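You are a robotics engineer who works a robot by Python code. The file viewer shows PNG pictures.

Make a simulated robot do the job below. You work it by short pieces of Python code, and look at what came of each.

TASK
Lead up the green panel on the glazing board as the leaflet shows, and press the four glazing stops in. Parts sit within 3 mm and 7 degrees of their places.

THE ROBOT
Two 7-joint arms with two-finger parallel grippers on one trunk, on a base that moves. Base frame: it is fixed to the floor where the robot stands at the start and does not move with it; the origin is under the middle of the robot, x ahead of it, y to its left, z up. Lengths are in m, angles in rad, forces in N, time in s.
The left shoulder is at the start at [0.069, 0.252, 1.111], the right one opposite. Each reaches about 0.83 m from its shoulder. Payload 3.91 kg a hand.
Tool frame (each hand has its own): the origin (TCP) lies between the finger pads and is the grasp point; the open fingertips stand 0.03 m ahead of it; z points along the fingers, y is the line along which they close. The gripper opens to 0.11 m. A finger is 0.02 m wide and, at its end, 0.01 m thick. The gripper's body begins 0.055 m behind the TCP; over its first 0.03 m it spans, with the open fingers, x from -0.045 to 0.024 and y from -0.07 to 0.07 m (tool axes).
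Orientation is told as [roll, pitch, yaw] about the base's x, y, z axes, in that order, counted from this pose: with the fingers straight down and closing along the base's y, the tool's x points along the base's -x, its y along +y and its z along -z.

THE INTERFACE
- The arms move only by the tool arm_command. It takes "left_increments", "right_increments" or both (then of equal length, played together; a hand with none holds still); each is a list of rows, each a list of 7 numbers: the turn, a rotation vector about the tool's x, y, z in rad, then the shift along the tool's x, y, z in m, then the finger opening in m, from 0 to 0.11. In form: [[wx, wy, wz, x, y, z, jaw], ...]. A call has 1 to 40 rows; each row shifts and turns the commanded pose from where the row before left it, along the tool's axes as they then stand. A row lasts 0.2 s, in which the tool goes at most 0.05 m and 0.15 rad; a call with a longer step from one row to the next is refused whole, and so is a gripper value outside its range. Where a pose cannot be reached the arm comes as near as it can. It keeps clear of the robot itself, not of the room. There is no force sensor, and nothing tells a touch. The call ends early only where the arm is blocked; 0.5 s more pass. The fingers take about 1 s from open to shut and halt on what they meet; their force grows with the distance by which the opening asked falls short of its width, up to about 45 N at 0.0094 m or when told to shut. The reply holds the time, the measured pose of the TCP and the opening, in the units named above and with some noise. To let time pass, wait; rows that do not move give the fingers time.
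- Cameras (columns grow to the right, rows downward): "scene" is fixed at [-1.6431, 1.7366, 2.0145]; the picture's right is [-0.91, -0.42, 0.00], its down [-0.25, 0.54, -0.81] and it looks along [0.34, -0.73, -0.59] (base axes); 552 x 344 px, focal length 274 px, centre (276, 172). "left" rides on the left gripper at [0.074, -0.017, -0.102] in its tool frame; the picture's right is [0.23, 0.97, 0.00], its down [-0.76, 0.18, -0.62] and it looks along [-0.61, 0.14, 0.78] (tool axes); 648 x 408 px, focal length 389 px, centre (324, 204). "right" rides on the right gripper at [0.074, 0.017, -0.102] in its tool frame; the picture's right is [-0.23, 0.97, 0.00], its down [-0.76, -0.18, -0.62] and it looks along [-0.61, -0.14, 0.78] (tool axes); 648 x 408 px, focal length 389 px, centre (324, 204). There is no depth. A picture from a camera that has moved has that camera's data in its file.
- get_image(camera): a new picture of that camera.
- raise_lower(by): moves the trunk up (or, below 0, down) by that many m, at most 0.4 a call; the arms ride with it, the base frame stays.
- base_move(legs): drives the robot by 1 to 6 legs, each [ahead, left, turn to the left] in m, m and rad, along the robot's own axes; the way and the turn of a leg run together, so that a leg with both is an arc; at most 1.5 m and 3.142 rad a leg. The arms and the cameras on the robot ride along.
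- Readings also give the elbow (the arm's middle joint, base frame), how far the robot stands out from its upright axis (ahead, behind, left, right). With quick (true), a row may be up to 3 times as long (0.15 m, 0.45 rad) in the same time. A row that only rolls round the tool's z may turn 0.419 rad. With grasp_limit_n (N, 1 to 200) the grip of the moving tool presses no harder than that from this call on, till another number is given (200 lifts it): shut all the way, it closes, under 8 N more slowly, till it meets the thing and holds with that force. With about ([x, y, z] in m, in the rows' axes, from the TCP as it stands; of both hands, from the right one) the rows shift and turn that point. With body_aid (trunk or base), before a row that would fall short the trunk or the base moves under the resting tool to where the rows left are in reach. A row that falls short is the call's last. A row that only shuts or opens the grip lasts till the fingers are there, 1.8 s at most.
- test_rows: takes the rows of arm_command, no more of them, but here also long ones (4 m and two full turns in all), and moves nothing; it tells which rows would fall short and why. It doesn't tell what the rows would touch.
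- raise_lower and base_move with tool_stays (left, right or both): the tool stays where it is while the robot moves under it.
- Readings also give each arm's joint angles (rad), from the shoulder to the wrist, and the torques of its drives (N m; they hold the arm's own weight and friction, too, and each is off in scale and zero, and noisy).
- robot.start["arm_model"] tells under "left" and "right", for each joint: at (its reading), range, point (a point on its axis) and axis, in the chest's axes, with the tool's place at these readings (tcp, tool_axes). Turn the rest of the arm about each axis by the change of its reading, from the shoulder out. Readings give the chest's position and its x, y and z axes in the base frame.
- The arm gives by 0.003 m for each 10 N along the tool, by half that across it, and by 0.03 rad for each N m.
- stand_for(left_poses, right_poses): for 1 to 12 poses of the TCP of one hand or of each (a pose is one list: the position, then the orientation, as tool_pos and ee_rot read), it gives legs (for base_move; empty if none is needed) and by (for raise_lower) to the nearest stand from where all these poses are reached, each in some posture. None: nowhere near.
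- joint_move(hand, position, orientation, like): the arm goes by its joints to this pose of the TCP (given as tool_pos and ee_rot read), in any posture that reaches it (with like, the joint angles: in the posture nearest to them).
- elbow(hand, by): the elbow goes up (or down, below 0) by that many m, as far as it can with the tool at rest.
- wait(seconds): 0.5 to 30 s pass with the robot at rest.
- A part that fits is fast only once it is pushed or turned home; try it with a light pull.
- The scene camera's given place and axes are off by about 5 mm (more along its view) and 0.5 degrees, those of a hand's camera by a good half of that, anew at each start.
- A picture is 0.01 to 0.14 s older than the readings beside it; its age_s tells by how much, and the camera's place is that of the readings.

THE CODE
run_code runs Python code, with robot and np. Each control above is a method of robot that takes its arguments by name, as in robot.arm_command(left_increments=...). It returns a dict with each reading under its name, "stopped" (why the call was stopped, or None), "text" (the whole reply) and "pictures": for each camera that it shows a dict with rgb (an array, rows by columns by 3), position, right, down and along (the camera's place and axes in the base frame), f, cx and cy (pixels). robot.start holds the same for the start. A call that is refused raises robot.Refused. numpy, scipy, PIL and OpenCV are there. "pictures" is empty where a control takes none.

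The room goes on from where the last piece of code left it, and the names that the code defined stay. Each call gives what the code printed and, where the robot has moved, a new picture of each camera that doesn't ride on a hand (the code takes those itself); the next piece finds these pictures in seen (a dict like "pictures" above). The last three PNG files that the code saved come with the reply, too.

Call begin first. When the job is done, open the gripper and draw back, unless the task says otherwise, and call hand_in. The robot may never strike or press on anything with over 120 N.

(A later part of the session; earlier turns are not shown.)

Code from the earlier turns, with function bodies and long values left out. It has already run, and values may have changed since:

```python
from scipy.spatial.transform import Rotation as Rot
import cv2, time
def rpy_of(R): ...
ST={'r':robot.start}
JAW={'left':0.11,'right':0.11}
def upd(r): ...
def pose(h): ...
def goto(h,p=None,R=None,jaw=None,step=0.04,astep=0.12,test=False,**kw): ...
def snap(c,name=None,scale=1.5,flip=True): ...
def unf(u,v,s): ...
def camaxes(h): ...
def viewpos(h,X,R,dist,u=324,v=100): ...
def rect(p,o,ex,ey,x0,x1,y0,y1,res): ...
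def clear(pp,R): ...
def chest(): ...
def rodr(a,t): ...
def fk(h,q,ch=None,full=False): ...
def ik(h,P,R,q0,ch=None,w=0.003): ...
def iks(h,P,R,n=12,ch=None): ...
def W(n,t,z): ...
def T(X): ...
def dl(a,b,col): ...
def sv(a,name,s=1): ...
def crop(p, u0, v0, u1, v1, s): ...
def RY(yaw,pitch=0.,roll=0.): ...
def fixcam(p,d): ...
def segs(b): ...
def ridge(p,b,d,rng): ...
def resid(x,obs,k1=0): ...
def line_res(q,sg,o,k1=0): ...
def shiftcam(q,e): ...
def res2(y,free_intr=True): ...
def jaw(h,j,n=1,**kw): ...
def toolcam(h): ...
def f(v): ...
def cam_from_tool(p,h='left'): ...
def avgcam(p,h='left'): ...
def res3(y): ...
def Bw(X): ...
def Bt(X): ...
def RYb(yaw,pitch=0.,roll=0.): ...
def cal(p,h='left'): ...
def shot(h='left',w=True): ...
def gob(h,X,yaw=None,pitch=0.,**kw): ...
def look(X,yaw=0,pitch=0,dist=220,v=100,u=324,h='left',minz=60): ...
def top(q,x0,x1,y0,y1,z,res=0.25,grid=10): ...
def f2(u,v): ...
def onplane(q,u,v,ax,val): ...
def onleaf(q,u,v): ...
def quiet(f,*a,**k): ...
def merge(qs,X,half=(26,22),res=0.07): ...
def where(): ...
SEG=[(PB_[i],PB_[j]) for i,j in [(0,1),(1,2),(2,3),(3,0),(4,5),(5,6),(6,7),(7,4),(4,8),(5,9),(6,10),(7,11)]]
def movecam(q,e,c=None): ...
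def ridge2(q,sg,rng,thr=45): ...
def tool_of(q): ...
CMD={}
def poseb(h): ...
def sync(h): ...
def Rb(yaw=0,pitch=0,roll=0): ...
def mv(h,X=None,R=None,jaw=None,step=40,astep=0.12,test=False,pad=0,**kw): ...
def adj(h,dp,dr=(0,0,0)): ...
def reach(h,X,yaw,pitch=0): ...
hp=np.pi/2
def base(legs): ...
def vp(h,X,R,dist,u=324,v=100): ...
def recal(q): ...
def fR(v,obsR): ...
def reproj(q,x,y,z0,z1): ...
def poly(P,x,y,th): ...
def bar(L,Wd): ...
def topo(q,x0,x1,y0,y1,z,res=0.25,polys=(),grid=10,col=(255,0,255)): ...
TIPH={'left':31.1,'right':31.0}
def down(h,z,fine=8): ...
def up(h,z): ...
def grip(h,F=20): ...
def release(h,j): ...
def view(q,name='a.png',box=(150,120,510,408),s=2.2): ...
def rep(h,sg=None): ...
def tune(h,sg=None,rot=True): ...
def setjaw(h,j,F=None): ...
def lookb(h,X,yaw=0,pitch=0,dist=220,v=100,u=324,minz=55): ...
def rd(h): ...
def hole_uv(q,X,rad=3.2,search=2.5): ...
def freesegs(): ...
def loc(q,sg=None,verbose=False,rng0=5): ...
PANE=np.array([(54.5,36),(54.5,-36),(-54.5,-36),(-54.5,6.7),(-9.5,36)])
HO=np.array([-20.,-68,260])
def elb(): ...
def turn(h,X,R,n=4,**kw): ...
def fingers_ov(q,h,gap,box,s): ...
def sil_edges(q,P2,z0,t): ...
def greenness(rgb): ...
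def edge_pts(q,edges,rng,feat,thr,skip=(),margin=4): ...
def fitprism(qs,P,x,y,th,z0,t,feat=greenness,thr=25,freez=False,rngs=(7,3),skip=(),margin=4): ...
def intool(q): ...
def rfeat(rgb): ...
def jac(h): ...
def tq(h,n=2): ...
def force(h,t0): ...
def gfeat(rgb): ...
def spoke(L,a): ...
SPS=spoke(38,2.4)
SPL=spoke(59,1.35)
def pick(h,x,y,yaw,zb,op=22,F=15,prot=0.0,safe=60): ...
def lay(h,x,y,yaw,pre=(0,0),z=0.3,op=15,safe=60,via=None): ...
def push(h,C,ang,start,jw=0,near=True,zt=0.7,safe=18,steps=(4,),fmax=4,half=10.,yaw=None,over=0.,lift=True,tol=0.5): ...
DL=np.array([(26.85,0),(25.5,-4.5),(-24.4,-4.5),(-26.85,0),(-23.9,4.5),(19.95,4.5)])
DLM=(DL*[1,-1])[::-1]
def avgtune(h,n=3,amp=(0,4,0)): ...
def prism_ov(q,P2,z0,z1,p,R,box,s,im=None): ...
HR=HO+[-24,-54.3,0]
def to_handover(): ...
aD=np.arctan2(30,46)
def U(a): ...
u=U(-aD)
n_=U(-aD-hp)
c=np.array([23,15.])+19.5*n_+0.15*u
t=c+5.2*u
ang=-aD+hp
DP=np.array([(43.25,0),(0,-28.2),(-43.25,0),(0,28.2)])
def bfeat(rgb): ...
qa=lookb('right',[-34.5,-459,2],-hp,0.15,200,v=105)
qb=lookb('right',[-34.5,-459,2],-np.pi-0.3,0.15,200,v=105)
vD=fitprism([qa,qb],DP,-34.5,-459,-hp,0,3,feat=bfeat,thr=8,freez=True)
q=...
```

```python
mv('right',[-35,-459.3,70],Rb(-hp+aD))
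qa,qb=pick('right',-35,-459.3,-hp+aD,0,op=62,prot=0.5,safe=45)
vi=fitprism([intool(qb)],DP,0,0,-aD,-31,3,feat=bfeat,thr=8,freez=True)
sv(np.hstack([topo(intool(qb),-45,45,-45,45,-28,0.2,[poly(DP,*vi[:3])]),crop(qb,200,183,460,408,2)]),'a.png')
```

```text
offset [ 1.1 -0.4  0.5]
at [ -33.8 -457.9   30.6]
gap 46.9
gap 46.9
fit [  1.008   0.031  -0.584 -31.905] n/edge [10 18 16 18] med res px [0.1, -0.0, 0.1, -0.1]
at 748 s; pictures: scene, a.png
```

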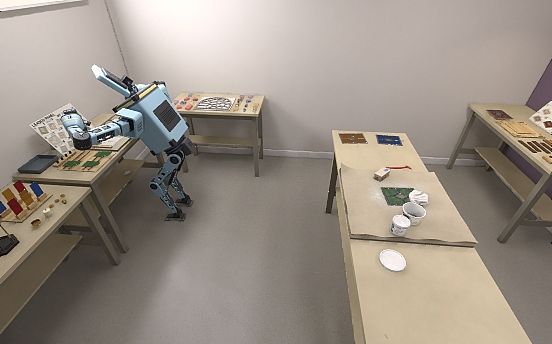

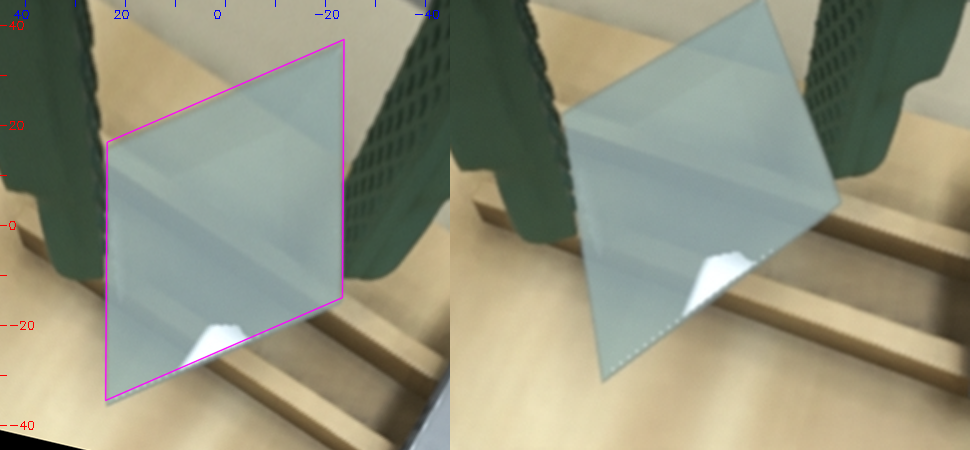

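```python
mv('right',[-35,-400,80],step=15);mv('right',[-20,-150,85],Rb(0),step=25)
t=-0.5*U(aD)
q=lay('right',*t,aD,pre=9*n_,z=1.3,op=0)
view(q,box=(180,130,480,408),s=2)
```

```text
cmd [-5.3 -7.8 44. ] n 70 tcp [-6.43 -7.16 45.89] drot [ 1.9  0.2 -0.3] gap 46.9 tq [12.6 -2.  11.2  1.1  0.  -0.   0.3]
cmd [-5.3 -7.8 34.3] n 67 tcp [-4.49 -7.69 33.96] drot [ 2.1  0.4 -0.5] gap 46.9 tq [12.7 -2.4 11.4  1.   0.  -0.   0.3]
cmd [-0.4 -0.3 32.3] n 84 tcp [-0.76 -0.08 32.13] drot [ 2.3  0.2 -0.1] gap 46.9 tq [12.5 -2.3 11.   1.1 -0.  -0.   0.4]
at 760 s; pictures: scene, a.png
```

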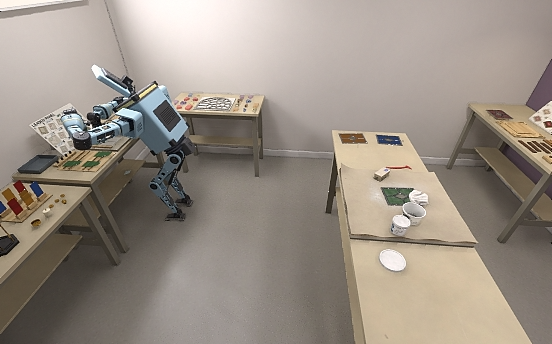

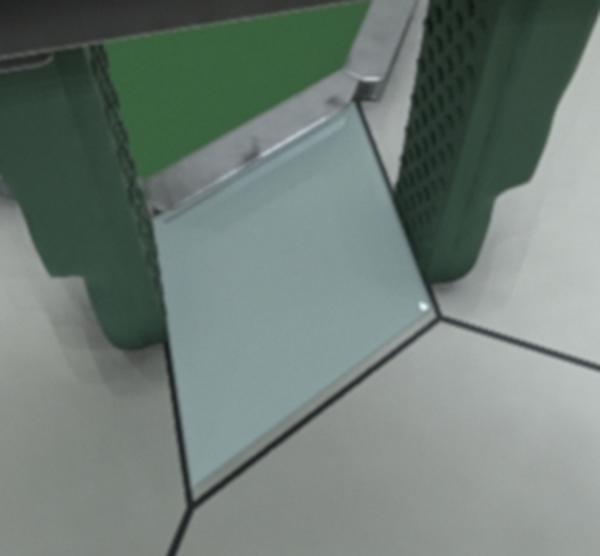

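```python
mv('right',CMD['right'][0]+[0.2,0.3,-0.6],step=1)
setjaw('right',53);up('right',80)
mv('right',[-20,-10,85],Rb(0));setjaw('right',100)
q=loc(shot('right'),verbose=True)
a=topo(q,-50,55,-40,40,3.5,0.2,[poly(DP,0,0,0)])
FREE=[1,2,9,10]
mv('right',[-60,-350,100],Rb(-hp))
q=lookb('right',[-112,-460,7],-hp,0.15,185,v=105)
b=topo(q,-160,-55,-500,-420,7.5,0.2,[poly(DL,-97.6,-466,-1.51),poly(DL,-128,-454.2,-1.65)])
sv(np.hstack([a,b]),'a.png')
```

```text
loc n 75 1 corr [-0.29  0.23  0.33] [-0.3  0.7  1.2] tcp [-20.11 -10.05  84.78] rpy [0.0038 0.0024 0.0032]
at 770 s; pictures: scene, a.png
```

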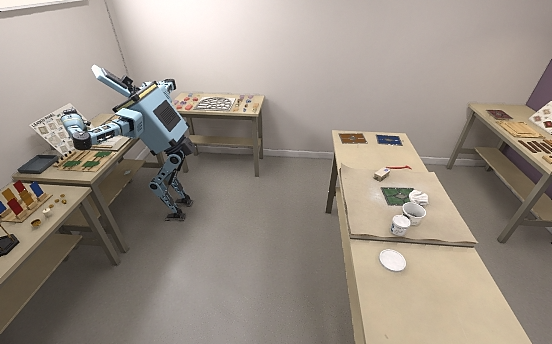

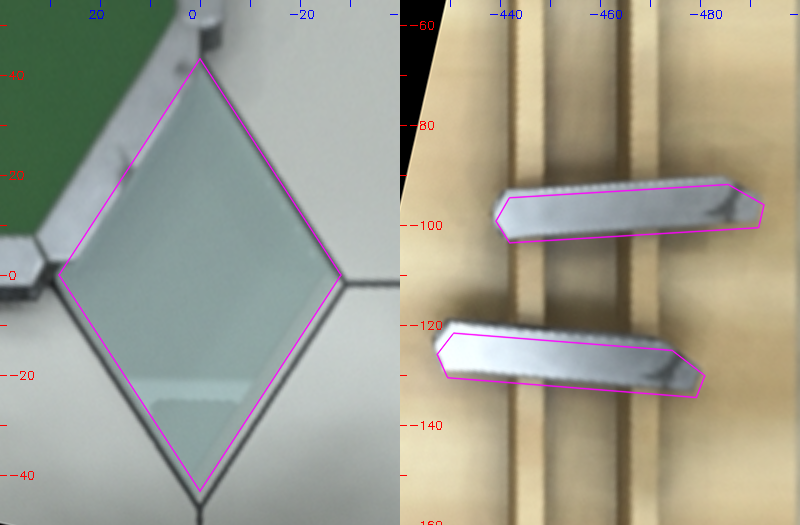

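```python
t=np.array([-96.9,-465.7])-19*U(-1.51)
qa,qb=pick('right',*t,-1.51,0,op=18,prot=0.3)
b=topo(intool(qb),-15,50,-20,20,-23.5,0.15,[poly(DL,19,0,0)])
q,a=to_handover()
sv(np.hstack([np.pad(b,((0,600-b.shape[0]),(0,0),(0,0))),cv2.resize(a,None,fx=.75,fy=.75,interpolation=cv2.INTER_AREA)]),'a.png')
```

```text
offset [ 1.3  0.5 -1.6]
at [ -96.8 -447.7   31.3]
gap 8.9
gap 8.9
elbows [-170.  411.  178.] [-159. -582.  163.]
right avg offset [-0.8 -1.1  1.1  0.5  1.6  3. ]
left avg offset [ 0.8  0.4 -0.2  1.6  3.8 -0.8]
at 815 s; pictures: scene, a.png
```

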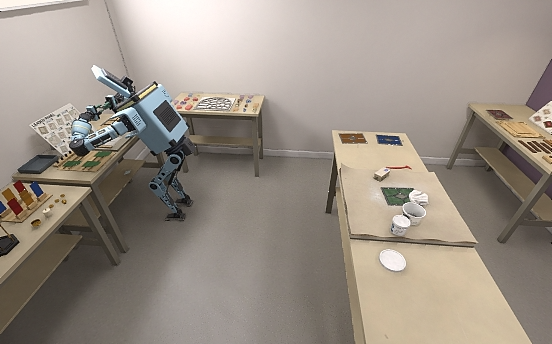

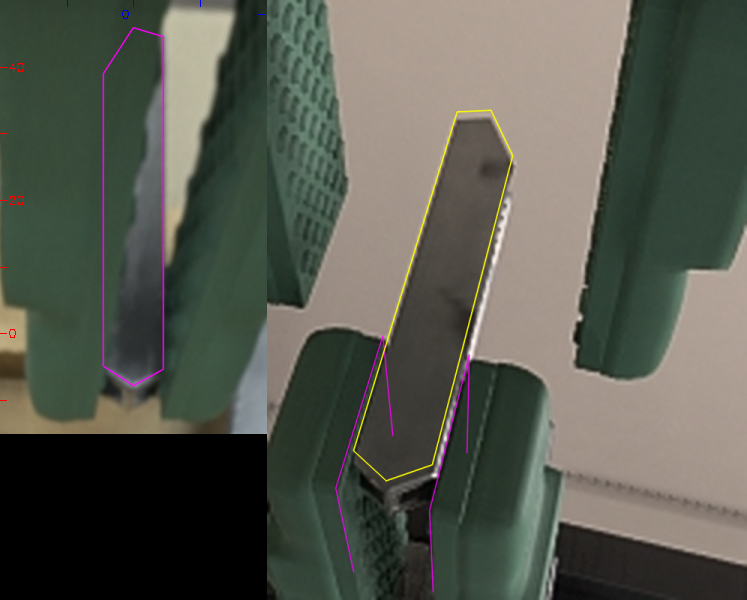

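```python
mv('left',HO+[0,-0.6,0.4],step=1.5)
g=grip('left',15);assert 7.5<g<10.5
setjaw('right',26)
mv('right',HR+[0,-15,0],step=4);mv('right',HR+[0,-70,0],step=20)
turn('right',[-40,-380,220],Rb());turn('left',[-20,20,160],Rb(),astep=0.1)
def spin(h,yaw,X=None):
    "turn about the vertical by the way that stays inside the wrist's range"
    R=CMD[h][1];y0=rpy_of(R)[2];j7=ST['r'][h+'_joint angles'][6]
    sg=1 if h=='left' else -1
    c=[(yaw-y0+np.pi)%(2*np.pi)-np.pi+k*2*np.pi for k in(-1,0,1)]
    c=[d for d in c if abs(j7+sg*d)<2.85];d=min(c,key=abs) if c else None
    if d is None: raise RuntimeError('no turn')
    n=int(np.ceil(abs(d)/2.5+1e-6));p0=CMD[h][0];X=p0 if X is None else np.array(X,float)
    for i in range(1,n+1): mv(h,p0+(X-p0)*i/n,Rb(y0+d*i/n),astep=0.14)
q=shot('left');print(q['gap'])
a=topo(intool(q),-40,30,-20,20,-23.6,0.14,[poly(DLM,-5.5,0,0)])
spin('left',np.pi-aD,[-35,-30,100]);print(ST['r']['left_joint angles'])
sv(a,'a.png')
```

```text
gap 8.4
0.0083
[2.201, 0.464, -1.581, 2.04, 1.688, -1.559, -2.136]
at 839 s; pictures: scene, a.png
```

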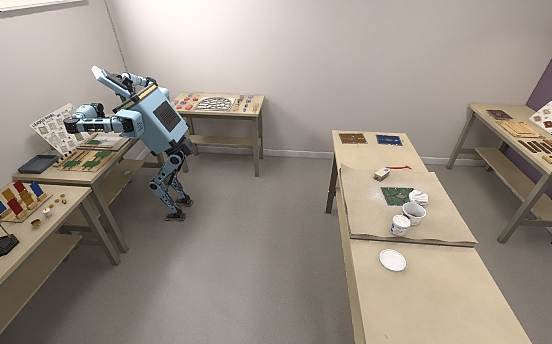

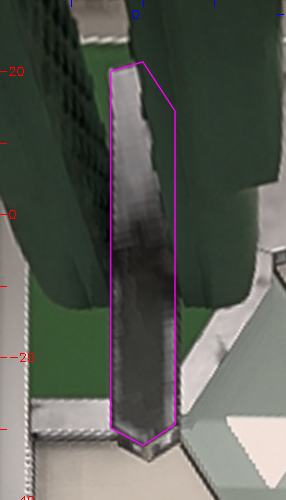

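```python
_mv=mv
def mv(h,X=None,R=None,**k):
    if R is not None and R[2,2]<-0.9 and CMD[h][1][2,2]<-0.9:
        y0=rpy_of(CMD[h][1])[2];y1=rpy_of(R)[2];d=(y1-y0+np.pi)%(2*np.pi)-np.pi;sg=1 if h=='left' else -1;j7=ST['r'][h+'_joint angles'][6]
        d2=d-2*np.pi*np.sign(d)
        if abs(j7+sg*d)>2.8 and abs(j7+sg*d2)<abs(j7+sg*d):
            if k.get('test'): return 'every row (long turn not tested)'
            p0=CMD[h][0];X1=p0 if X is None else np.array(X,float)
            for i in (1,2): _mv(h,p0+(X1-p0)*i/3,Rb(y0+d2*i/3),astep=0.14)
    return _mv(h,X,R,**k)
adj('left',[0,0,0],[-1,-3,0])
c=np.array([-23,-15.])+20*n_;t=c-5.5*u
q=lay('left',*t,np.pi-aD,op=15,z=0.5)
up('left',70);setjaw('left',100)
q=loc(lookb('left',[-25,-15,5],0.3,0.2,190,v=115),verbose=True)
sv(topo(q,-70,50,-60,40,7.5,0.17,[poly(DLM,*c,np.pi-aD),poly(DLM,23,15,-aD),(poly(DP,0,0,0)-q['position'][:2])*(q['position'][2]-7.5)/(q['position'][2]-0)+q['position'][:2]]),'a.png')
```

```text
cmd [-38.5 -28.7  44.1] n 63 tcp [-39.15 -30.11  44.73] drot [-3.6 -2.9  2.1] gap 8.3 tq [15.   0.4  5.9 -0.1  0.1 -0.1 -0. ]
cmd [-38.5 -28.7  33.6] n 66 tcp [-37.95 -29.25  33.9 ] drot [-4.7 -3.2  2.2] gap 8.3 tq [14.5  0.3  6.   0.2 -0.  -0.2 -0. ]
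cmd [-38.5 -28.7  31.6] n 64 tcp [-39.12 -28.23  32.76] drot [-4.2 -6.1  2.8] gap 8.3 tq [14.   0.2  5.8 -0.   0.  -0.2 -0. ]
loc n 45 0 corr [ 0.01 -0.09 -0.15] [-0.1 -0.  -1.7] tcp [-17.14 -13.25  73.5 ] rpy [-0.0035  0.2049  0.2999]
at 857 s; pictures: scene, a.png
```

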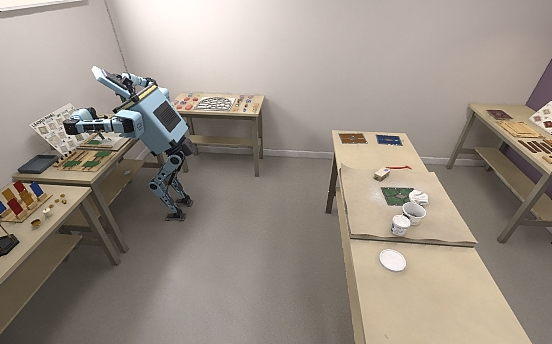

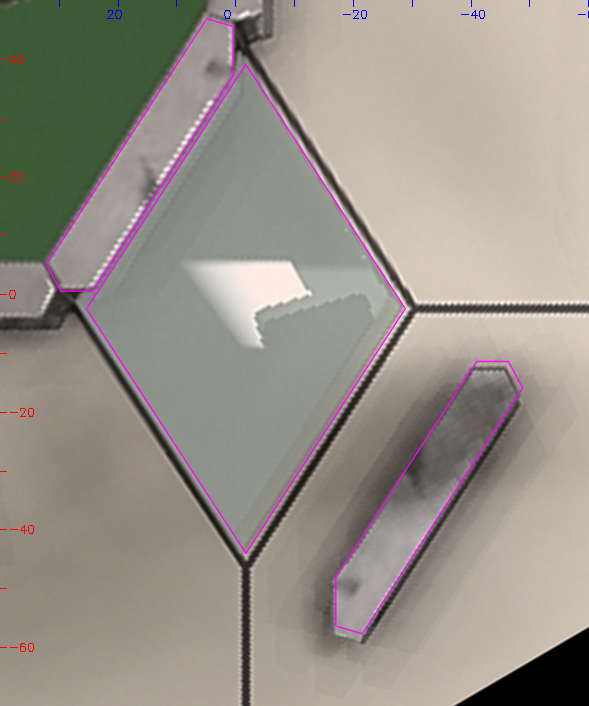

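```python
q=push('left',np.array([-23,-15.])+4.5*n_,ang-0.055,24,jw=8,yaw=ang-np.pi,steps=(8,4,2.5))
setjaw('left',100)
q=loc(lookb('left',[-10,-5,5],0.3,0.2,190,v=115),verbose=True)
def atz(q,P,z0,z1): return (np.asarray(P)-q['position'][:2])*(q['position'][2]-z1)/(q['position'][2]-z0)+q['position'][:2]
sv(topo(q,-60,55,-45,45,7.5,0.17,[poly(DLM,-23,-15,np.pi-aD),poly(DLM,23,15,-aD),atz(q,DP,2,7.5)]),'a.png')
```

```text
push n 122 (cmd,F,pos,z): [(-8, 0.1, -8.0, 0.4), (-4, 0.2, -3.8, 0.5), (-2.5, 0.3, -2.4, 0.5), (-1.5, 0.3, -1.0, 0.5), (-0.5, 0.3, -1.0, 0.5), (0.2, 0.2, 0.4, 0.5)]
loc n 30 0 corr [-0.35 -0.78  1.02] [-0.7  0.4 -1.2] tcp [-2.37 -4.14 74.13] rpy [0.0024 0.2005 0.3003]
at 892 s; pictures: scene, a.png
```

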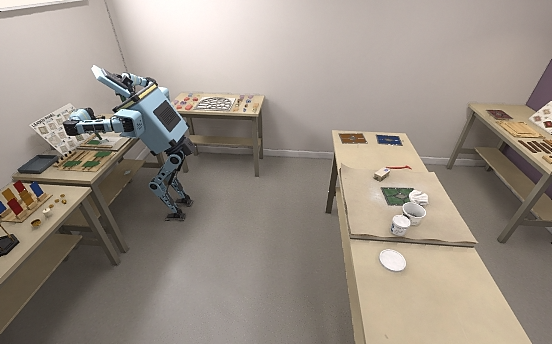

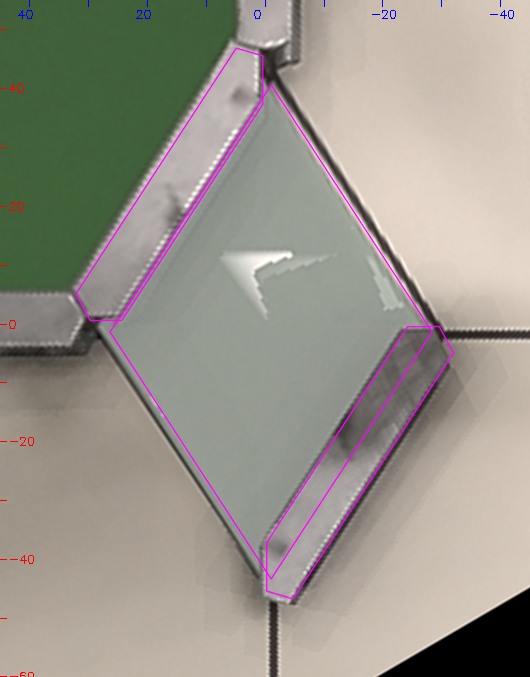

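```python
mv('left',[-60,250,170],Rb())
v_=U(aD);m_=U(aD-hp)
qa,qb=pick('right',-127,-453.8,-1.65,0,op=22,prot=0.3)
b=topo(intool(qb),-35,35,-20,20,-23.5,0.15,[poly(DL,0,0,0)])
sv(b,'a.png')
```

```text
offset [ 0.9  0.5 -1. ]
at [-126.5 -452.8   31.1]
gap 8.9
gap 8.9
at 906 s; pictures: scene, a.png
```

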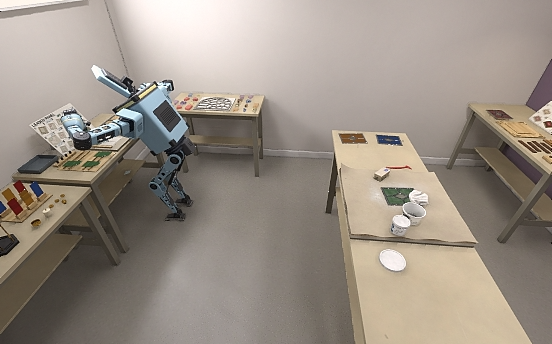

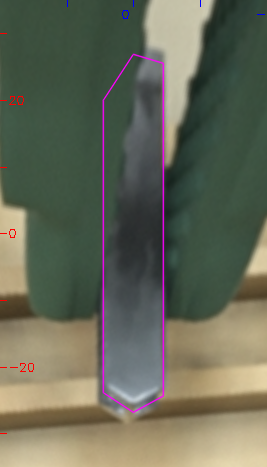

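```python
mv('right',[-40,-200,90],Rb(0))
c=np.array([23,-15.])+20*m_-1.0*v_
q=lay('right',*(c-1.5*v_),aD,op=15,z=0.4)
mv('right',[0,-100,100]);mv('right',[-40,-330,150],Rb())
mv('left',[-20,40,110],Rb())
q=loc(lookb('left',[30,-35,5],0.0,0.2,190,v=115),verbose=True)
sv(topo(q,-15,70,-60,20,7.5,0.14,[poly(DL,*c,aD),poly(DLM,-23,-15,np.pi-aD),poly(DLM,23,15,-aD),poly(SPL,76,0,np.pi)]),'a.png')
```

```text
cmd [ 31.8 -33.1  44. ] n 53 tcp [ 31.95 -32.14  43.72] drot [ 2.4 -0.4 -0.3] gap 8.9 tq [13.5 -1.2 11.4  1.   0.  -0.   0.3]
cmd [ 31.8 -33.1  33.4] n 53 tcp [ 32.21 -33.23  33.73] drot [ 2.5 -1.2  0.1] gap 8.9 tq [13.  -1.8 11.   1.2 -0.1 -0.   0.4]
cmd [ 31.8 -33.1  31.4] n 53 tcp [ 32.25 -33.26  31.66] drot [ 2.4 -1.3 -0.1] gap 8.9 tq [13.2 -2.4 11.   0.7 -0.1  0.   0.4]
loc n 45 1 corr [-0.49  0.08  0.08] [-0.   0.1 -1.6] tcp [ 39.12 -36.83  73.21] rpy [-0.0017  0.2045 -0.    ]
at 924 s; pictures: scene, a.png
```

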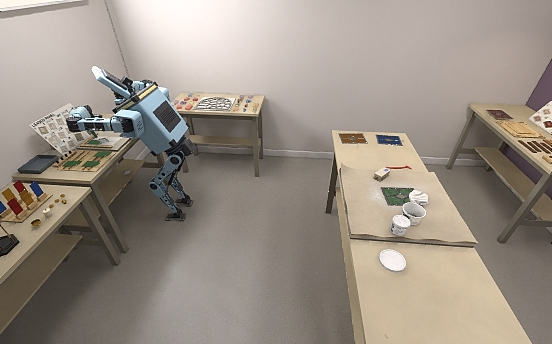

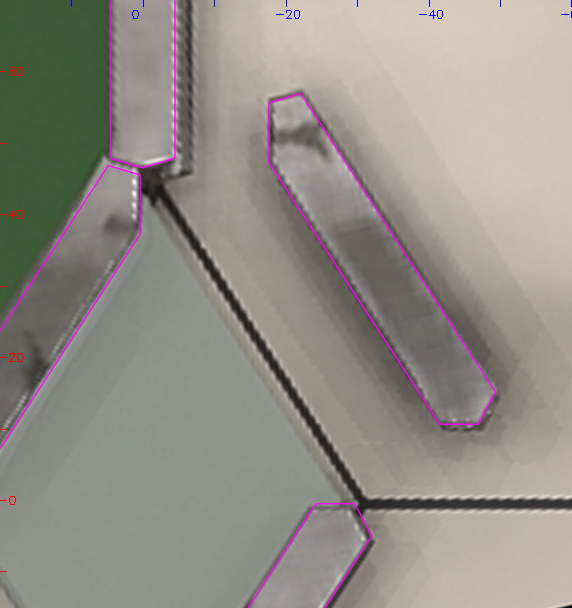

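```python
def push(h,C,ang,start,jw=0,near=True,zt=0.7,safe=18,steps=(4,),fmax=4,half=10.,yaw=None,over=0.,lift=True,tol=0.5,lat=(0,0),latlen=4.5):
    "C: final place of the contact face; ang: push direction; lat: side offset that is taken out over the last latlen mm"
    d=np.array([np.cos(ang),np.sin(ang),0]);C=np.array([C[0],C[1],TIPH[h]+zt])-half*d;lat=np.array([lat[0],lat[1],0.])
    if yaw is None: yaw=ang+(np.pi if near else 0)
    P=lambda s: C-s*d+lat*np.clip(s/latlen,0,1)
    S=P(start)
    if CMD[h][0][2]<TIPH[h]+safe: up(h,TIPH[h]+safe)
    if abs(JAW[h]*1000-jw)>0.5: setjaw(h,jw)
    mv(h,[S[0],S[1],max(TIPH[h]+safe,min(CMD[h][0][2],70))],Rb(yaw))
    def tn():
        q=loc(shot(h));e=q['tcp']-CMD[h][0];return q,e
    mv(h,[S[0],S[1],TIPH[h]+11],step=15);q,e=tn();adj(h,e*(0.8 if q['n']>20 else 0.5))
    mv(h,S+[0,0,1.5],step=3);q,e=tn()
    if e[2]>2: raise RuntimeError('held up %s'%e)
    adj(h,e*(0.6 if q['n']>20 else 0.4))
    mv(h,S,step=1.5);t0=tq(h);out=[];e_=np.array([-d[1],d[0],0])
    def log(q,F): out.append((round(float((CMD[h][0]-C)@d),1),round(float(F),1),round(float((q['tcp']-C)@d),1),round(float((q['tcp']-C)@e_),1),round(float(q['tcp'][2]-TIPH[h]),1)))
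    for s in [x for x in steps if x<start]+[1.5,0.5-over]:
        mv(h,P(s),step=2 if s>2 else 1);F=force(h,t0)@d;q,e=tn();log(q,F)
        if F>fmax: break
    else:
        for i in range(4):
            rem=over-(q['tcp']-C)@d
            if rem<tol or F>fmax: break
            mv(h,CMD[h][0]+d*min(rem,1.0)*0.7,step=1);F=force(h,t0)@d;q,e=tn();log(q,F)
    print('push n',q['n'],'(cmd,F,pos,side,z):',out)
    mv(h,CMD[h][0]-3*d,step=2)
    if lift: up(h,TIPH[h]+safe)
    return q
q=push('left',np.array([23,-15.])+4.5*m_,aD+hp,24.5,jw=8,steps=(8,4.5,3),lat=-1.1*v_)
def nominal():
    return {'TL':poly(DLM,23,15,-aD),'BR':poly(DLM,-23,-15,np.pi-aD),'TR':poly(DL,23,-15,aD),'BL':poly(DL,-23,15,np.pi+aD),'sL':poly(SPS,0,49.5,-hp),'sR':poly(SPS,0,-49.5,hp),'sT':poly(SPL,76,0,np.pi),'sB':poly(SPL,-76,0,0),'bL':poly(bar(235.5,12),0,75,0),'bR':poly(bar(235.5,12),0,-75,0),'bT':poly(bar(137,12),112,0,hp),'bB':poly(bar(137,12),-112,0,hp)}
NOM=nominal()
setjaw('left',100)
q=loc(lookb('left',[0,-10,5],0,0.2,190,v=115),verbose=True)
sv(topo(q,-55,60,-45,45,7.5,0.17,[NOM[k] for k in('TL','BR','TR','sL','sT')]),'a.png')
```

```text
push n 50 (cmd,F,pos,side,z): [(-8.0, 0.4, -8.1, 0.8, 1.9), (-4.5, 0.4, -6.2, 1.5, -0.0), (-3.0, 0.3, -3.3, 1.2, 1.0), (-1.5, 0.4, -1.7, 0.3, 0.8), (-0.5, 0.3, -1.1, -0.1, 0.4), (0.2, 0.3, 0.5, 0.2, 0.8)]
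loc n 41 0 corr [-0.89  0.22 -0.27] [ 0.2  0.2 -1.5] tcp [  7.45 -11.71  74.45] rpy [-0.0051  0.1999 -0.0008]
at 954 s; pictures: scene, a.png
```

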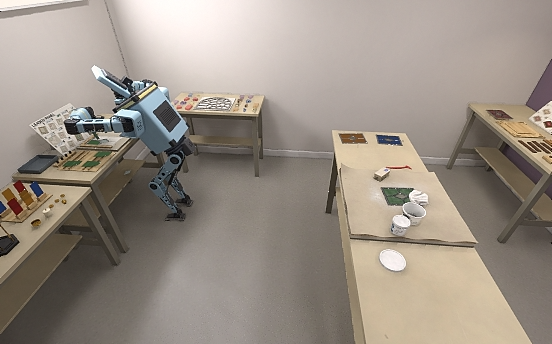

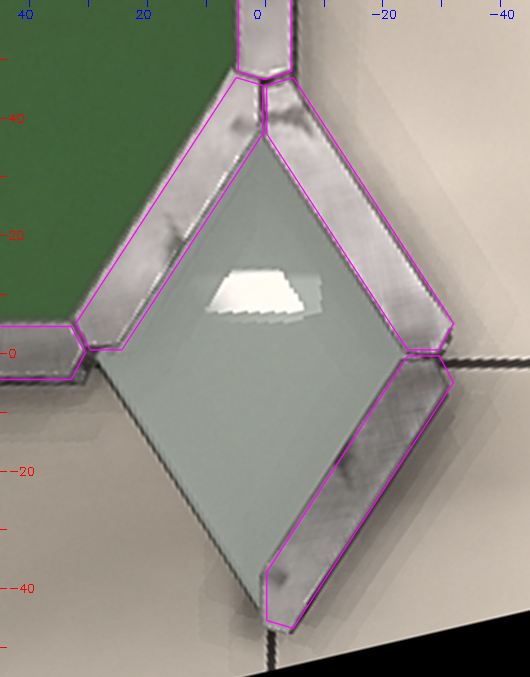

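```python
mv('right',[-40,-520,170],Rb())
mv('left',[-100,-100,110],Rb(-hp))
print(mv('left',[-162.5,-260,31],Rb(-hp),test=True))
q=lookb('left',[-162,-260,7],-hp,0.0,185,v=105)
a=topo(q,-180,-145,-300,-220,7.5,0.15,[poly(DL,-162.5,-260.3,-hp)])
sv(a,'a.png');print(ST['r']['left_joint angles'])
```

```text
every row is in reach
Traceback (most recent call last):
  File "code88", line 5, in <module>
    q=lookb('left',[-162,-260,7],-hp,0.0,185,v=105)
  File "code47", line 6, in lookb
    if 'every row' not in t: raise RuntimeError(t[:300])
                             ^^^^^^^^^^^^^^^^^^^^^^^^^^^
RuntimeError: left hand would fall short: row 5 (row 5: the arm would meet the robot's body; short by 0.01 m and 0.0 rad; another posture of the arm reaches the last pose; with body_aid the robot looks for a place from which the rows are in reach)
at 958 s; pictures: scene
```

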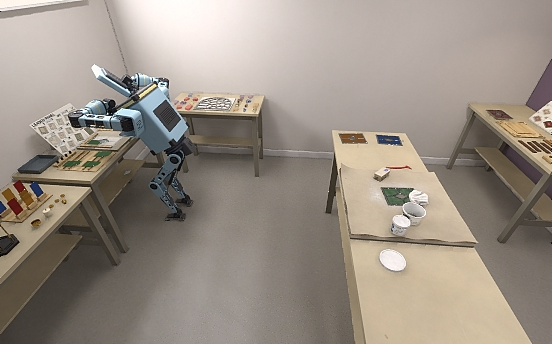

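```python
mv('left',[-150,-150,55],Rb(-hp))
print(mv('left',[-162.5,-260,50],test=True))
mv('left',[-162.5,-255,50]);setjaw('left',40)
q=shot('left')
sv(topo(q,-180,-145,-300,-220,7.5,0.15,[poly(DL,-162.5,-260.3,-hp)]),'a.png');print(ST['r']['left_joint angles']);rd('left')
```

```text
every row is in reach
[2.0, -0.272, -1.566, 1.717, 1.506, -1.604, 0.429]
cmd [-162.5 -255.    50. ] read-cmd [ 0.5  0.6 -0. ] gap 39.9 tq [12.1 -1.1  6.3  0.6  0.1 -0.2  0. ]
at 966 s; pictures: scene, a.png
```

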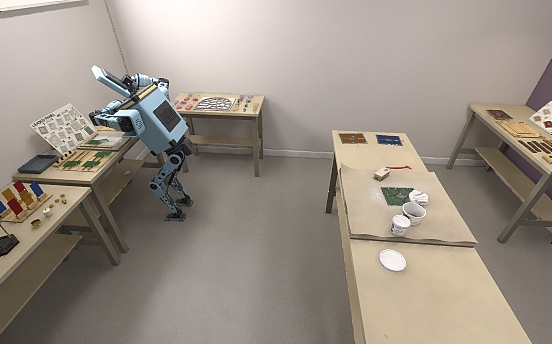

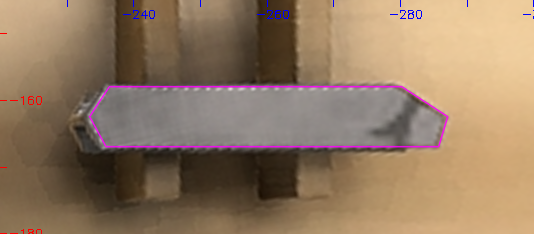

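```python
qa,qb=pick('left',-162.5,-260.3,-hp,0,op=22,prot=0.1,safe=46)
b=topo(intool(qb),-35,35,-20,20,-23.6,0.15,[poly(DL,0,0,0)])
mv('left',[-120,-120,60],step=30)
c=np.array([-23,15.])-20*m_-2.3*v_
q=lay('left',*c,aD-np.pi,op=15,z=0.4)
up('left',70);setjaw('left',100)
q=loc(lookb('left',[-45,10,5],0,0.2,190,v=115),verbose=True)
a=topo(q,-70,15,-15,65,7.5,0.15,[poly(DL,*c,aD-np.pi)]+[NOM[k] for k in('TL','BR','TR','sL','sT')])
sv(np.hstack([np.pad(b,((0,a.shape[0]-b.shape[0]),(0,0),(0,0))),a]),'a.png')
```

```text
offset [ 0.6 -0.6  1.4]
at [-162.6 -260.1   30.9]
gap 8.7
gap 8.7
cmd [-35.9  30.5  44.1] n 78 tcp [-36.52  30.57  42.94] drot [-0.7  0.2  0.2] gap 8.7 tq [13.5  0.7  5.7  0.6 -0.1 -0.2 -0. ]
cmd [-35.9  30.5  33.5] n 71 tcp [-36.36  30.66  33.68] drot [-1.2  0.3  0.6] gap 8.7 tq [13.8  0.7  6.1  1.  -0.  -0.1  0. ]
cmd [-35.9  30.5  31.5] n 57 tcp [-35.25  30.73  32.08] drot [-0.9  0.3 -0. ] gap 8.7 tq [13.7  0.1  5.7  0.7  0.  -0.2 -0. ]
loc n 37 1 corr [ 0.23 -0.08 -0.32] [ 0.2 -0.4 -0.2] tcp [-36.91   8.    74.18] rpy [-0.0026  0.206  -0.0003]
at 995 s; pictures: scene, a.png
```

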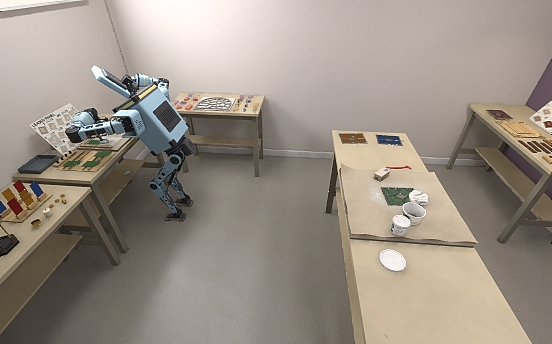

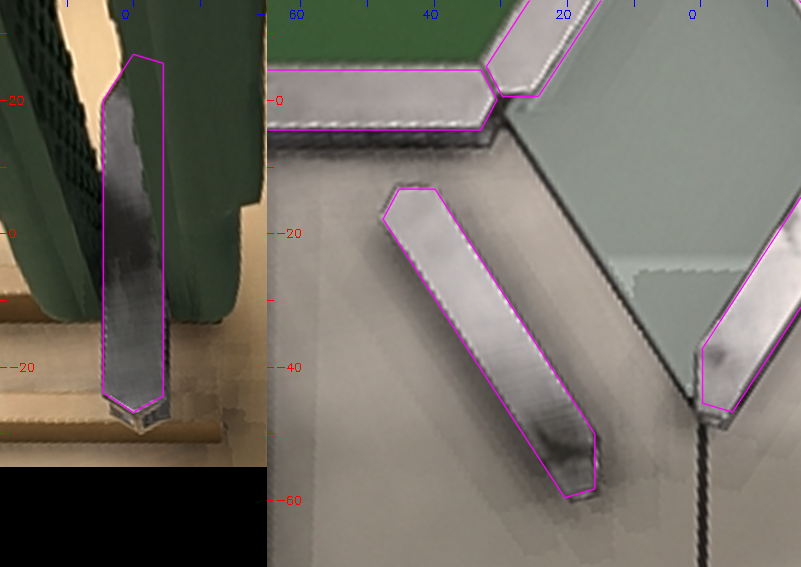

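```python
q=push('left',np.array([-23,15.])-4.6*m_,aD-hp,24,jw=6,near=False,steps=(8,4.5,3),lat=-1.9*v_)
setjaw('left',100)
q=loc(lookb('left',[-15,0,5],0,0.2,200,v=115),verbose=True)
sv(topo(q,-55,60,-45,45,7.5,0.17,[NOM[k] for k in('TL','BR','TR','BL','sL','sT')]),'a.png')
```

```text
push n 56 (cmd,F,pos,side,z): [(-8.0, -0.1, -8.2, -2.5, 1.0), (-4.5, -0.2, -4.5, -2.6, 0.9), (-3.0, -0.2, -3.1, -1.6, 1.1), (-1.5, -0.1, -1.7, -1.2, 1.0), (-0.5, -0.2, -0.3, -0.7, 1.2)]
loc n 43 0 corr [-0.   -0.23  0.08] [-0.2 -0.2 -0.7] tcp [-9.58 -3.51 83.93] rpy [-0.0016  0.2042 -0.0027]
at 1024 s; pictures: scene, a.png
```

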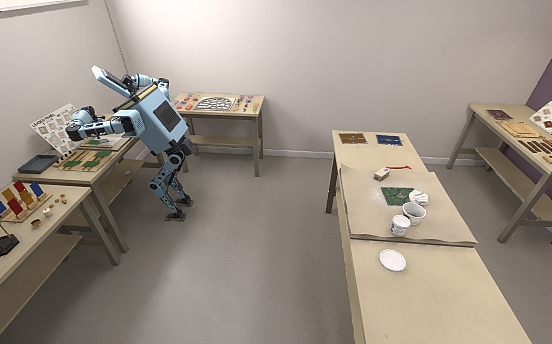

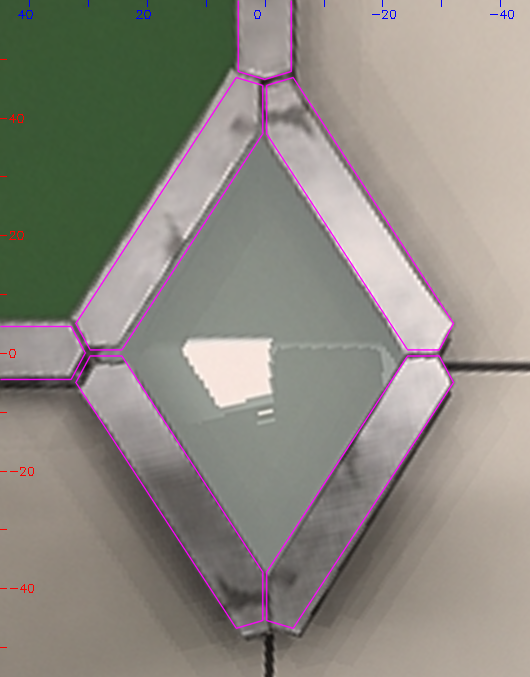

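```python
mv('left',[-40,150,110],Rb())
PV={}
for k,(x,y,th) in {'A':(-114.6,196.7,0),'C':(33,337,0.06),'D':(-110,329,0)}.items():
    qs=[lookb('left',[x+8,y,3],yaw,0.0,215,v=110) for yaw in ((hp,-hp) if k!='C' else (0,-hp))]
    PV[k]=(fitprism(qs,PANE,x,y,th,0.3,3,feat=gfeat,thr=12,rngs=(10,4,2)),qs)
sv(np.hstack([topo(PV[k][1][1],PV[k][0][0]-60,PV[k][0][0]+65,PV[k][0][1]-55,PV[k][0][1]+55,0,0.3,[poly(PANE,*PV[k][0][:3])]) for k in 'ACD']),'a.png')
```

```text
fit [-114.284  196.998    0.002    0.3  ] n/edge [26 80 28 38 45] med res px [-0.3, -0.3, -0.0, -0.7, -0.7]
fit [ 33.524 338.145   0.072   0.3  ] n/edge [52 70 14 24 46] med res px [0.4, -1.2, -0.5, 0.1, -0.5]
fit [-109.913  330.866   -0.       0.3  ] n/edge [26 80 28 38 45] med res px [-0.2, -0.4, -0.2, -0.7, -0.6]
at 1055 s; pictures: scene, a.png
```

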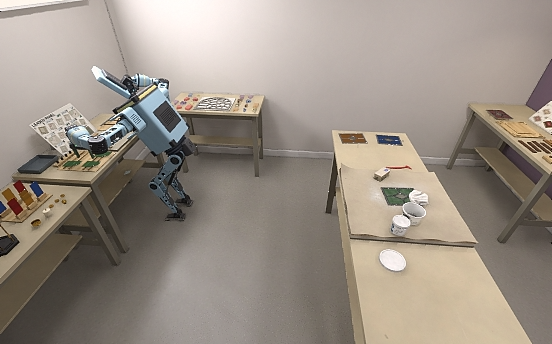

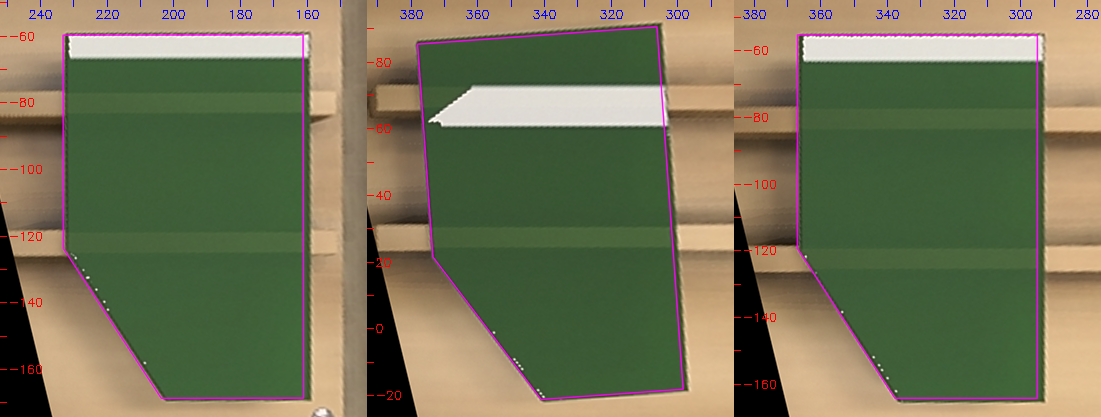

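```python
vC=PV['C'][0];t=vC[:2]+14.5*U(vC[2])
qa,qb=pick('left',*t,vC[2],0,op=88,prot=1.4)
vi=fitprism([intool(qb)],PANE,-14.5,0,0,-29.7,3,feat=gfeat,thr=12,freez=True)
mv('left',[40,200,90],Rb(),step=25)
mv('left',[60,-57,90],step=25)
q=shot('left');vi=fitprism([intool(q)],PANE,-14.5,0,0,-29.7,3,feat=gfeat,thr=12,freez=True)
view(q,box=(150,130,510,408),s=1.6)
```

```text
offset [-1.1 -0.6 -0.9]
at [ 47.6 338.8  30.2]
gap 71.6
gap 71.6
fit [-13.14    0.001   0.004 -30.434] n/edge [26 31  0 15 15] med res px [0.0, 0.0, 0.1, -0.1]
fit [-13.158   0.013   0.003 -30.406] n/edge [26 33  0 15 18] med res px [0.0, -0.0, 0.1, -0.1]
at 1072 s; pictures: scene, a.png
```

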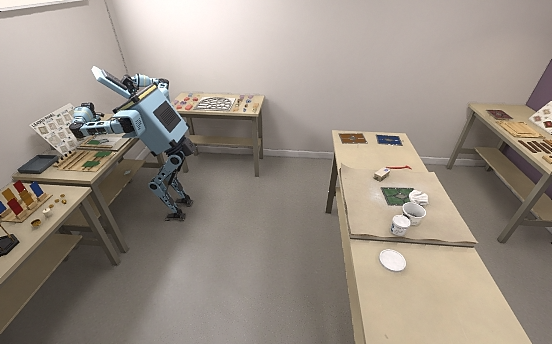

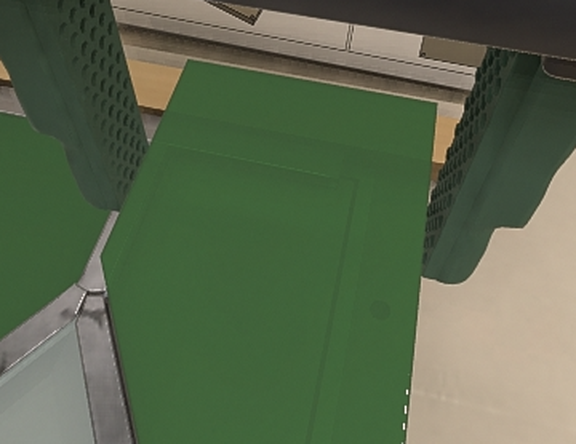

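```python
def avgtune(h,n=3,amp=(0,4,0),rot=False):
    X,R=CMD[h];E=[]
    for i in range(n):
        mv(h,X+np.array(amp)*(n-1-i),R,step=5);q=loc(shot(h));E.append(np.r_[q['tcp']-CMD[h][0],Rot.from_matrix(q['R']@R.T).as_rotvec()*1000])
    E=np.mean(E,0);print(h,'avg offset',E.round(1));adj(h,E[:3],E[3:]*(0.6 if rot else 0));mv(h,X,R)
mv('left',[61,-56.5,55],step=15);avgtune('left',3,(0,0,5),rot=True)
mv('left',[61,-56.5,42],step=5);rep('left')
mv('left',[61,-56.5,32.0],step=3);rep('left')
mv('left',[65,-56.5,32.0],step=2);t0=tq('left');rep('left')
mv('left',[69.2,-56.5,32.0],step=1);print(force('left',t0));q=rep('left')
mv('left',[69.2,-56.5,31.6],step=1)
setjaw('left',77);up('left',70);setjaw('left',110)
FREE=[2,10]
q=loc(lookb('left',[45,-55,3],0,0.2,215,v=112),verbose=True)
v2=fitprism([q],PANE,56,-56.5,0,0.7,3,feat=gfeat,thr=10,skip=(0,))
sv(topo(q,-10,125,-105,20,3.7,0.25,[poly(PANE,*v2[:3])]),'a.png')
```

```text
left avg offset [-0.8 -0.7  0.4 -2.6  2.4  1.2]
cmd [ 61.  -56.5  42. ] n 0 tcp [ 61.4  -56.25  41.97] drot [-2.8  2.8  0.8] gap 71.6 tq [17.2 -0.7  5.9  1.2  0.1 -0.1 -0. ]
cmd [ 61.  -56.5  32. ] n 0 tcp [ 60.59 -56.17  32.86] drot [-3.6  1.6  1.4] gap 71.6 tq [17.3 -0.2  6.4  1.   0.  -0.1 -0. ]
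cmd [ 65.  -56.5  32. ] n 0 tcp [ 64.01 -56.34  32.46] drot [-3.9  1.6  1.2] gap 71.6 tq [17.1 -0.5  6.2  1.2  0.  -0.2 -0.1]
[ 0.178  -0.1353  0.368 ]
cmd [ 69.2 -56.5  32. ] n 0 tcp [ 68.96 -56.07  32.14] drot [-2.9  2.1  1.5] gap 71.6 tq [17.4 -0.6  6.2  1.1 -0.  -0.2 -0. ]
loc n 0 0 corr [0. 0. 0.] [0. 0. 0.] tcp [ 48.66 -58.97  97.37] rpy [-0.0024  0.2034 -0.0052]
fit [ 55.781 -56.558   0.006   0.7  ] n/edge [ 0 37 14 19 23] med res px [-0.0, 0.1, -0.1, 0.0]
at 1089 s; pictures: scene, a.png
```

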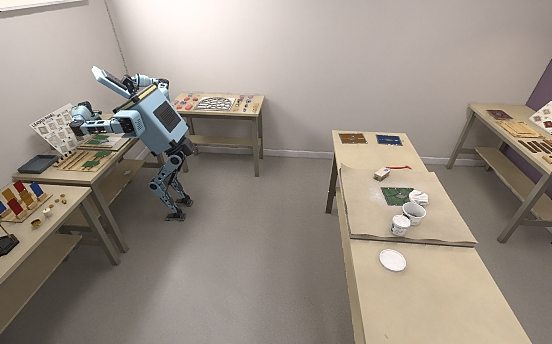

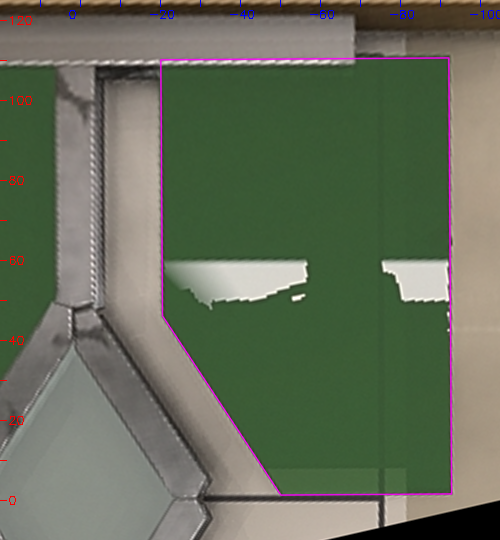

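```python
q=push('left',(60,-73.5),hp,23.5,jw=40,yaw=-hp,steps=(12,6,3),zt=0.6)
FREE=[1,2,10]
def freesegs():
    out=[]
    for i in FREE:
        A,B=SEG[i];A=A.copy();B=B.copy()
        for P in (A,B):
            P[0]=min(P[0],XMAX if i==1 else 98);P[1]=min(P[1],YMAX if i==2 else 61)
        out.append((A,B))
    return out
XMAX=-3;YMAX=61
setjaw('left',110)
q=loc(lookb('left',[35,-45,3],0,0.2,225,v=112),verbose=True)
v2=fitprism([q],PANE,56,-37.5,0,1.3,3,feat=gfeat,thr=10,skip=(0,3,4),rngs=(4,2))
sv(topo(q,-20,125,-95,45,7.5,0.25,[atz(q,poly(PANE,*v2[:3]),4,7.5)]+[NOM[k] for k in('TL','BR','TR','BL','sT','bT')]),'a.png')
```

```text
push n 10 (cmd,F,pos,side,z): [(-12.0, 0.4, -13.0, 0.6, 0.3), (-6.0, 0.2, -6.3, 0.3, 0.0), (-3.0, 0.4, -3.3, -0.3, 0.5), (-1.5, 0.6, -2.2, -0.1, 0.7), (-0.5, 0.6, -0.6, 0.1, 1.2), (-0.1, 0.3, -0.6, 0.1, 1.2), (0.3, 0.5, 0.3, 0.2, 1.0)]
loc n 2 1 corr [-0.31 -0.83  0.  ] [-0.7  0.2 -0.6] tcp [ 36.99 -50.33 106.72] rpy [ 0.0016  0.2016 -0.0008]
fit [ 56.458 -38.027   0.01    1.3  ] n/edge [ 0 36 14  0  0] med res px [-0.0, -0.0]
at 1121 s; pictures: scene, a.png
```

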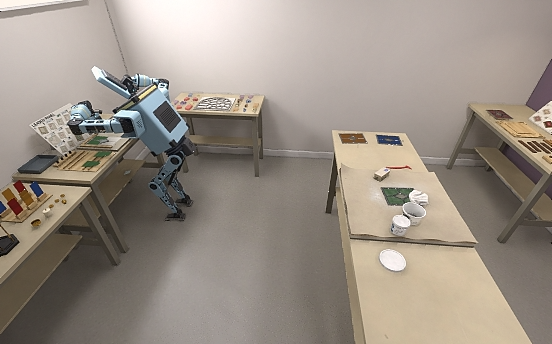

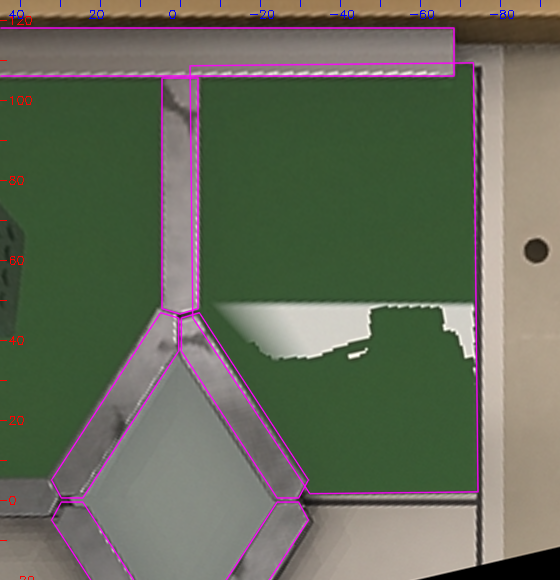

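```python
mv('left',[-40,150,100],Rb())
vA=PV['A'][0];t=vA[:2]+9.5*U(vA[2])
qa,qb=pick('left',*t,vA[2],0,op=88,prot=0.8)
vi=fitprism([intool(qb)],PANE,-9.5,0,0,-30.3,3,feat=gfeat,thr=12,freez=True)
mv('left',[-80,100,95],Rb(),step=25)
mv('left',[-90,60,95],Rb(-hp),step=25,astep=0.1);mv('left',[-106,17.5,95],Rb(-np.pi),step=25,astep=0.1)
q=shot('left');vi=fitprism([intool(q)],PANE,-9.5,0,0,-30.3,3,feat=gfeat,thr=12,freez=True)
print(ST['r']['left_joint angles'],mv('left',[-106,17.5,31],test=True))
view(q,box=(150,130,510,408),s=1.6)
```

```text
offset [1.4 0.7 0.3]
at [-104.4  196.9   31.4]
gap 72.0
gap 34.5
fit [ -9.5   0.    0.  -30.3] n/edge [0 0 0 0 0] med res px []
fit [ -9.5   0.    0.  -30.3] n/edge [0 0 0 0 0] med res px []
[1.993, 0.611, -1.372, 2.353, 1.63, -1.726, -1.396] every row is in reach
at 1145 s; pictures: scene, a.png
```

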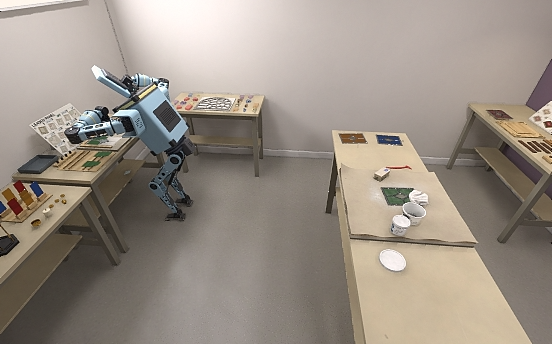

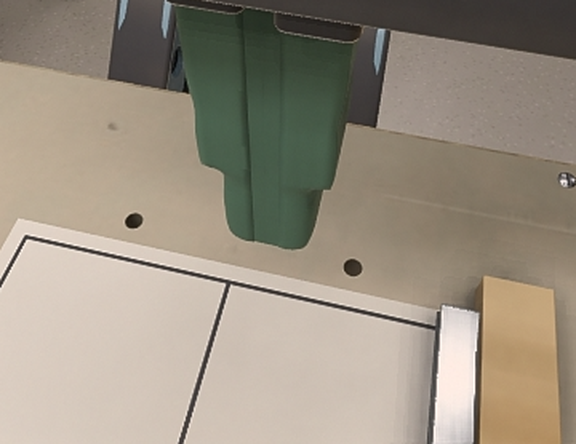

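```python
setjaw('left',110)
mv('left',[-90,100,110],Rb(-hp))
q=lookb('left',[-106,197,3],-hp,0.0,225,v=110)
sv(np.hstack([crop(qa,150,130,510,408,1.3),crop(qb,150,130,510,408,1.3),crop(q,150,130,510,408,1.3)]),'a.png')
vA2=fitprism([q],PANE,*vA,3,feat=gfeat,thr=12,rngs=(10,4,2))
print(qa['gap'],qb['gap'])
```

```text
fit [-114.121  197.267   -0.009    0.3  ] n/edge [ 0 39 14 19 22] med res px [-0.6, 0.2, -0.4, -0.3]
0.0875 0.0345
at 1151 s; pictures: scene, a.png
```

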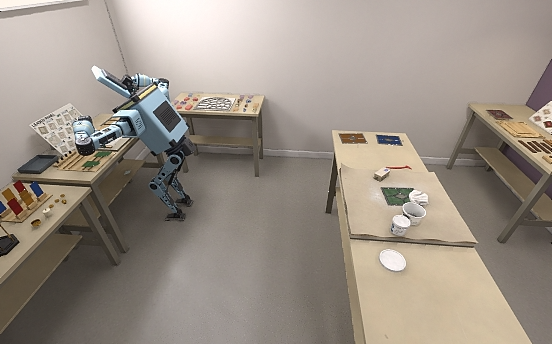

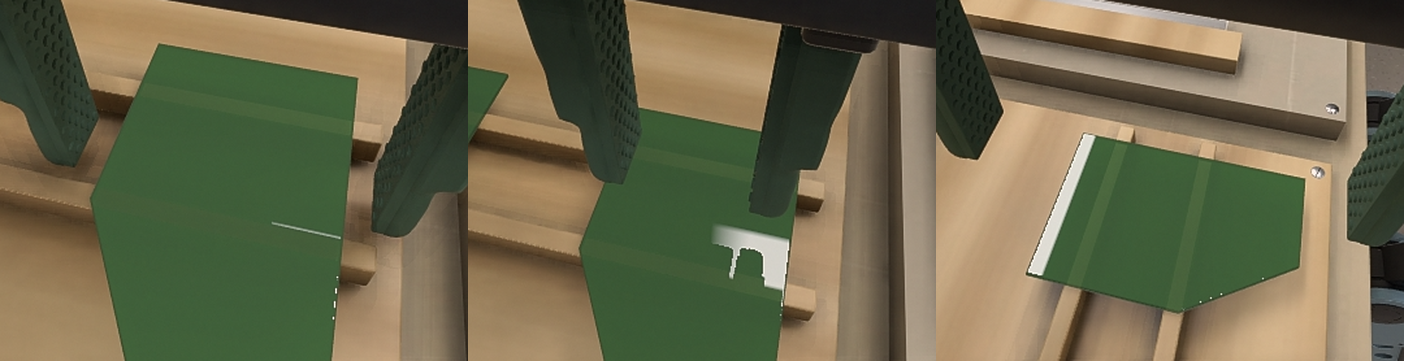

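```python
def pick(h,x,y,yaw,zb,op=22,F=15,prot=0.0,safe=60):
    p=CMD[h][0]
    if p[2]<safe: up(h,safe)
    mv(h,[x,y,max(safe,min(CMD[h][0][2],90))],Rb(yaw));setjaw(h,op)
    E=[]
    for dz in (19,14,9):
        mv(h,[x,y,zb+TIPH[h]+dz],step=15);q=shot(h);E.append(tool_of(q)[0]-CMD[h][0])
    e=np.mean(E,0);print('offset',e.round(1));adj(h,0.8*e)
    mv(h,[x,y,zb+TIPH[h]-prot],step=3);qa=shot(h);print('at',tool_of(qa)[0].round(1))
    g=grip(h,F);mv(h,CMD[h][0]+[0,0,4],step=2);r=upd(robot.wait(seconds=1.0))
    assert abs(r[h+'_finger_gap']*1000-g)<0.8,'slipped'
    up(h,safe+10);qb=shot(h);print('gap',round(qb['gap']*1000,1));assert abs(qb['gap']*1000-g)<0.8,'slipped'
    return qa,qb
t=vA2[:2]+9.5*U(vA2[2])
qa,qb=pick('left',*t,vA2[2],0,op=88,prot=2.2)
vi=fitprism([intool(qb)],PANE,-9.5,0,0,-29,3,feat=gfeat,thr=12,freez=True)
```

```text
offset [-1.3  0.5  1. ]
at [-104.3  197.7   29.2]
gap 71.7
gap 71.7
fit [ -9.964  -0.012   0.002 -29.637] n/edge [26 35  0 16 22] med res px [0.1, -0.0, 0.1, -0.2]
at 1167 s; pictures: scene
```

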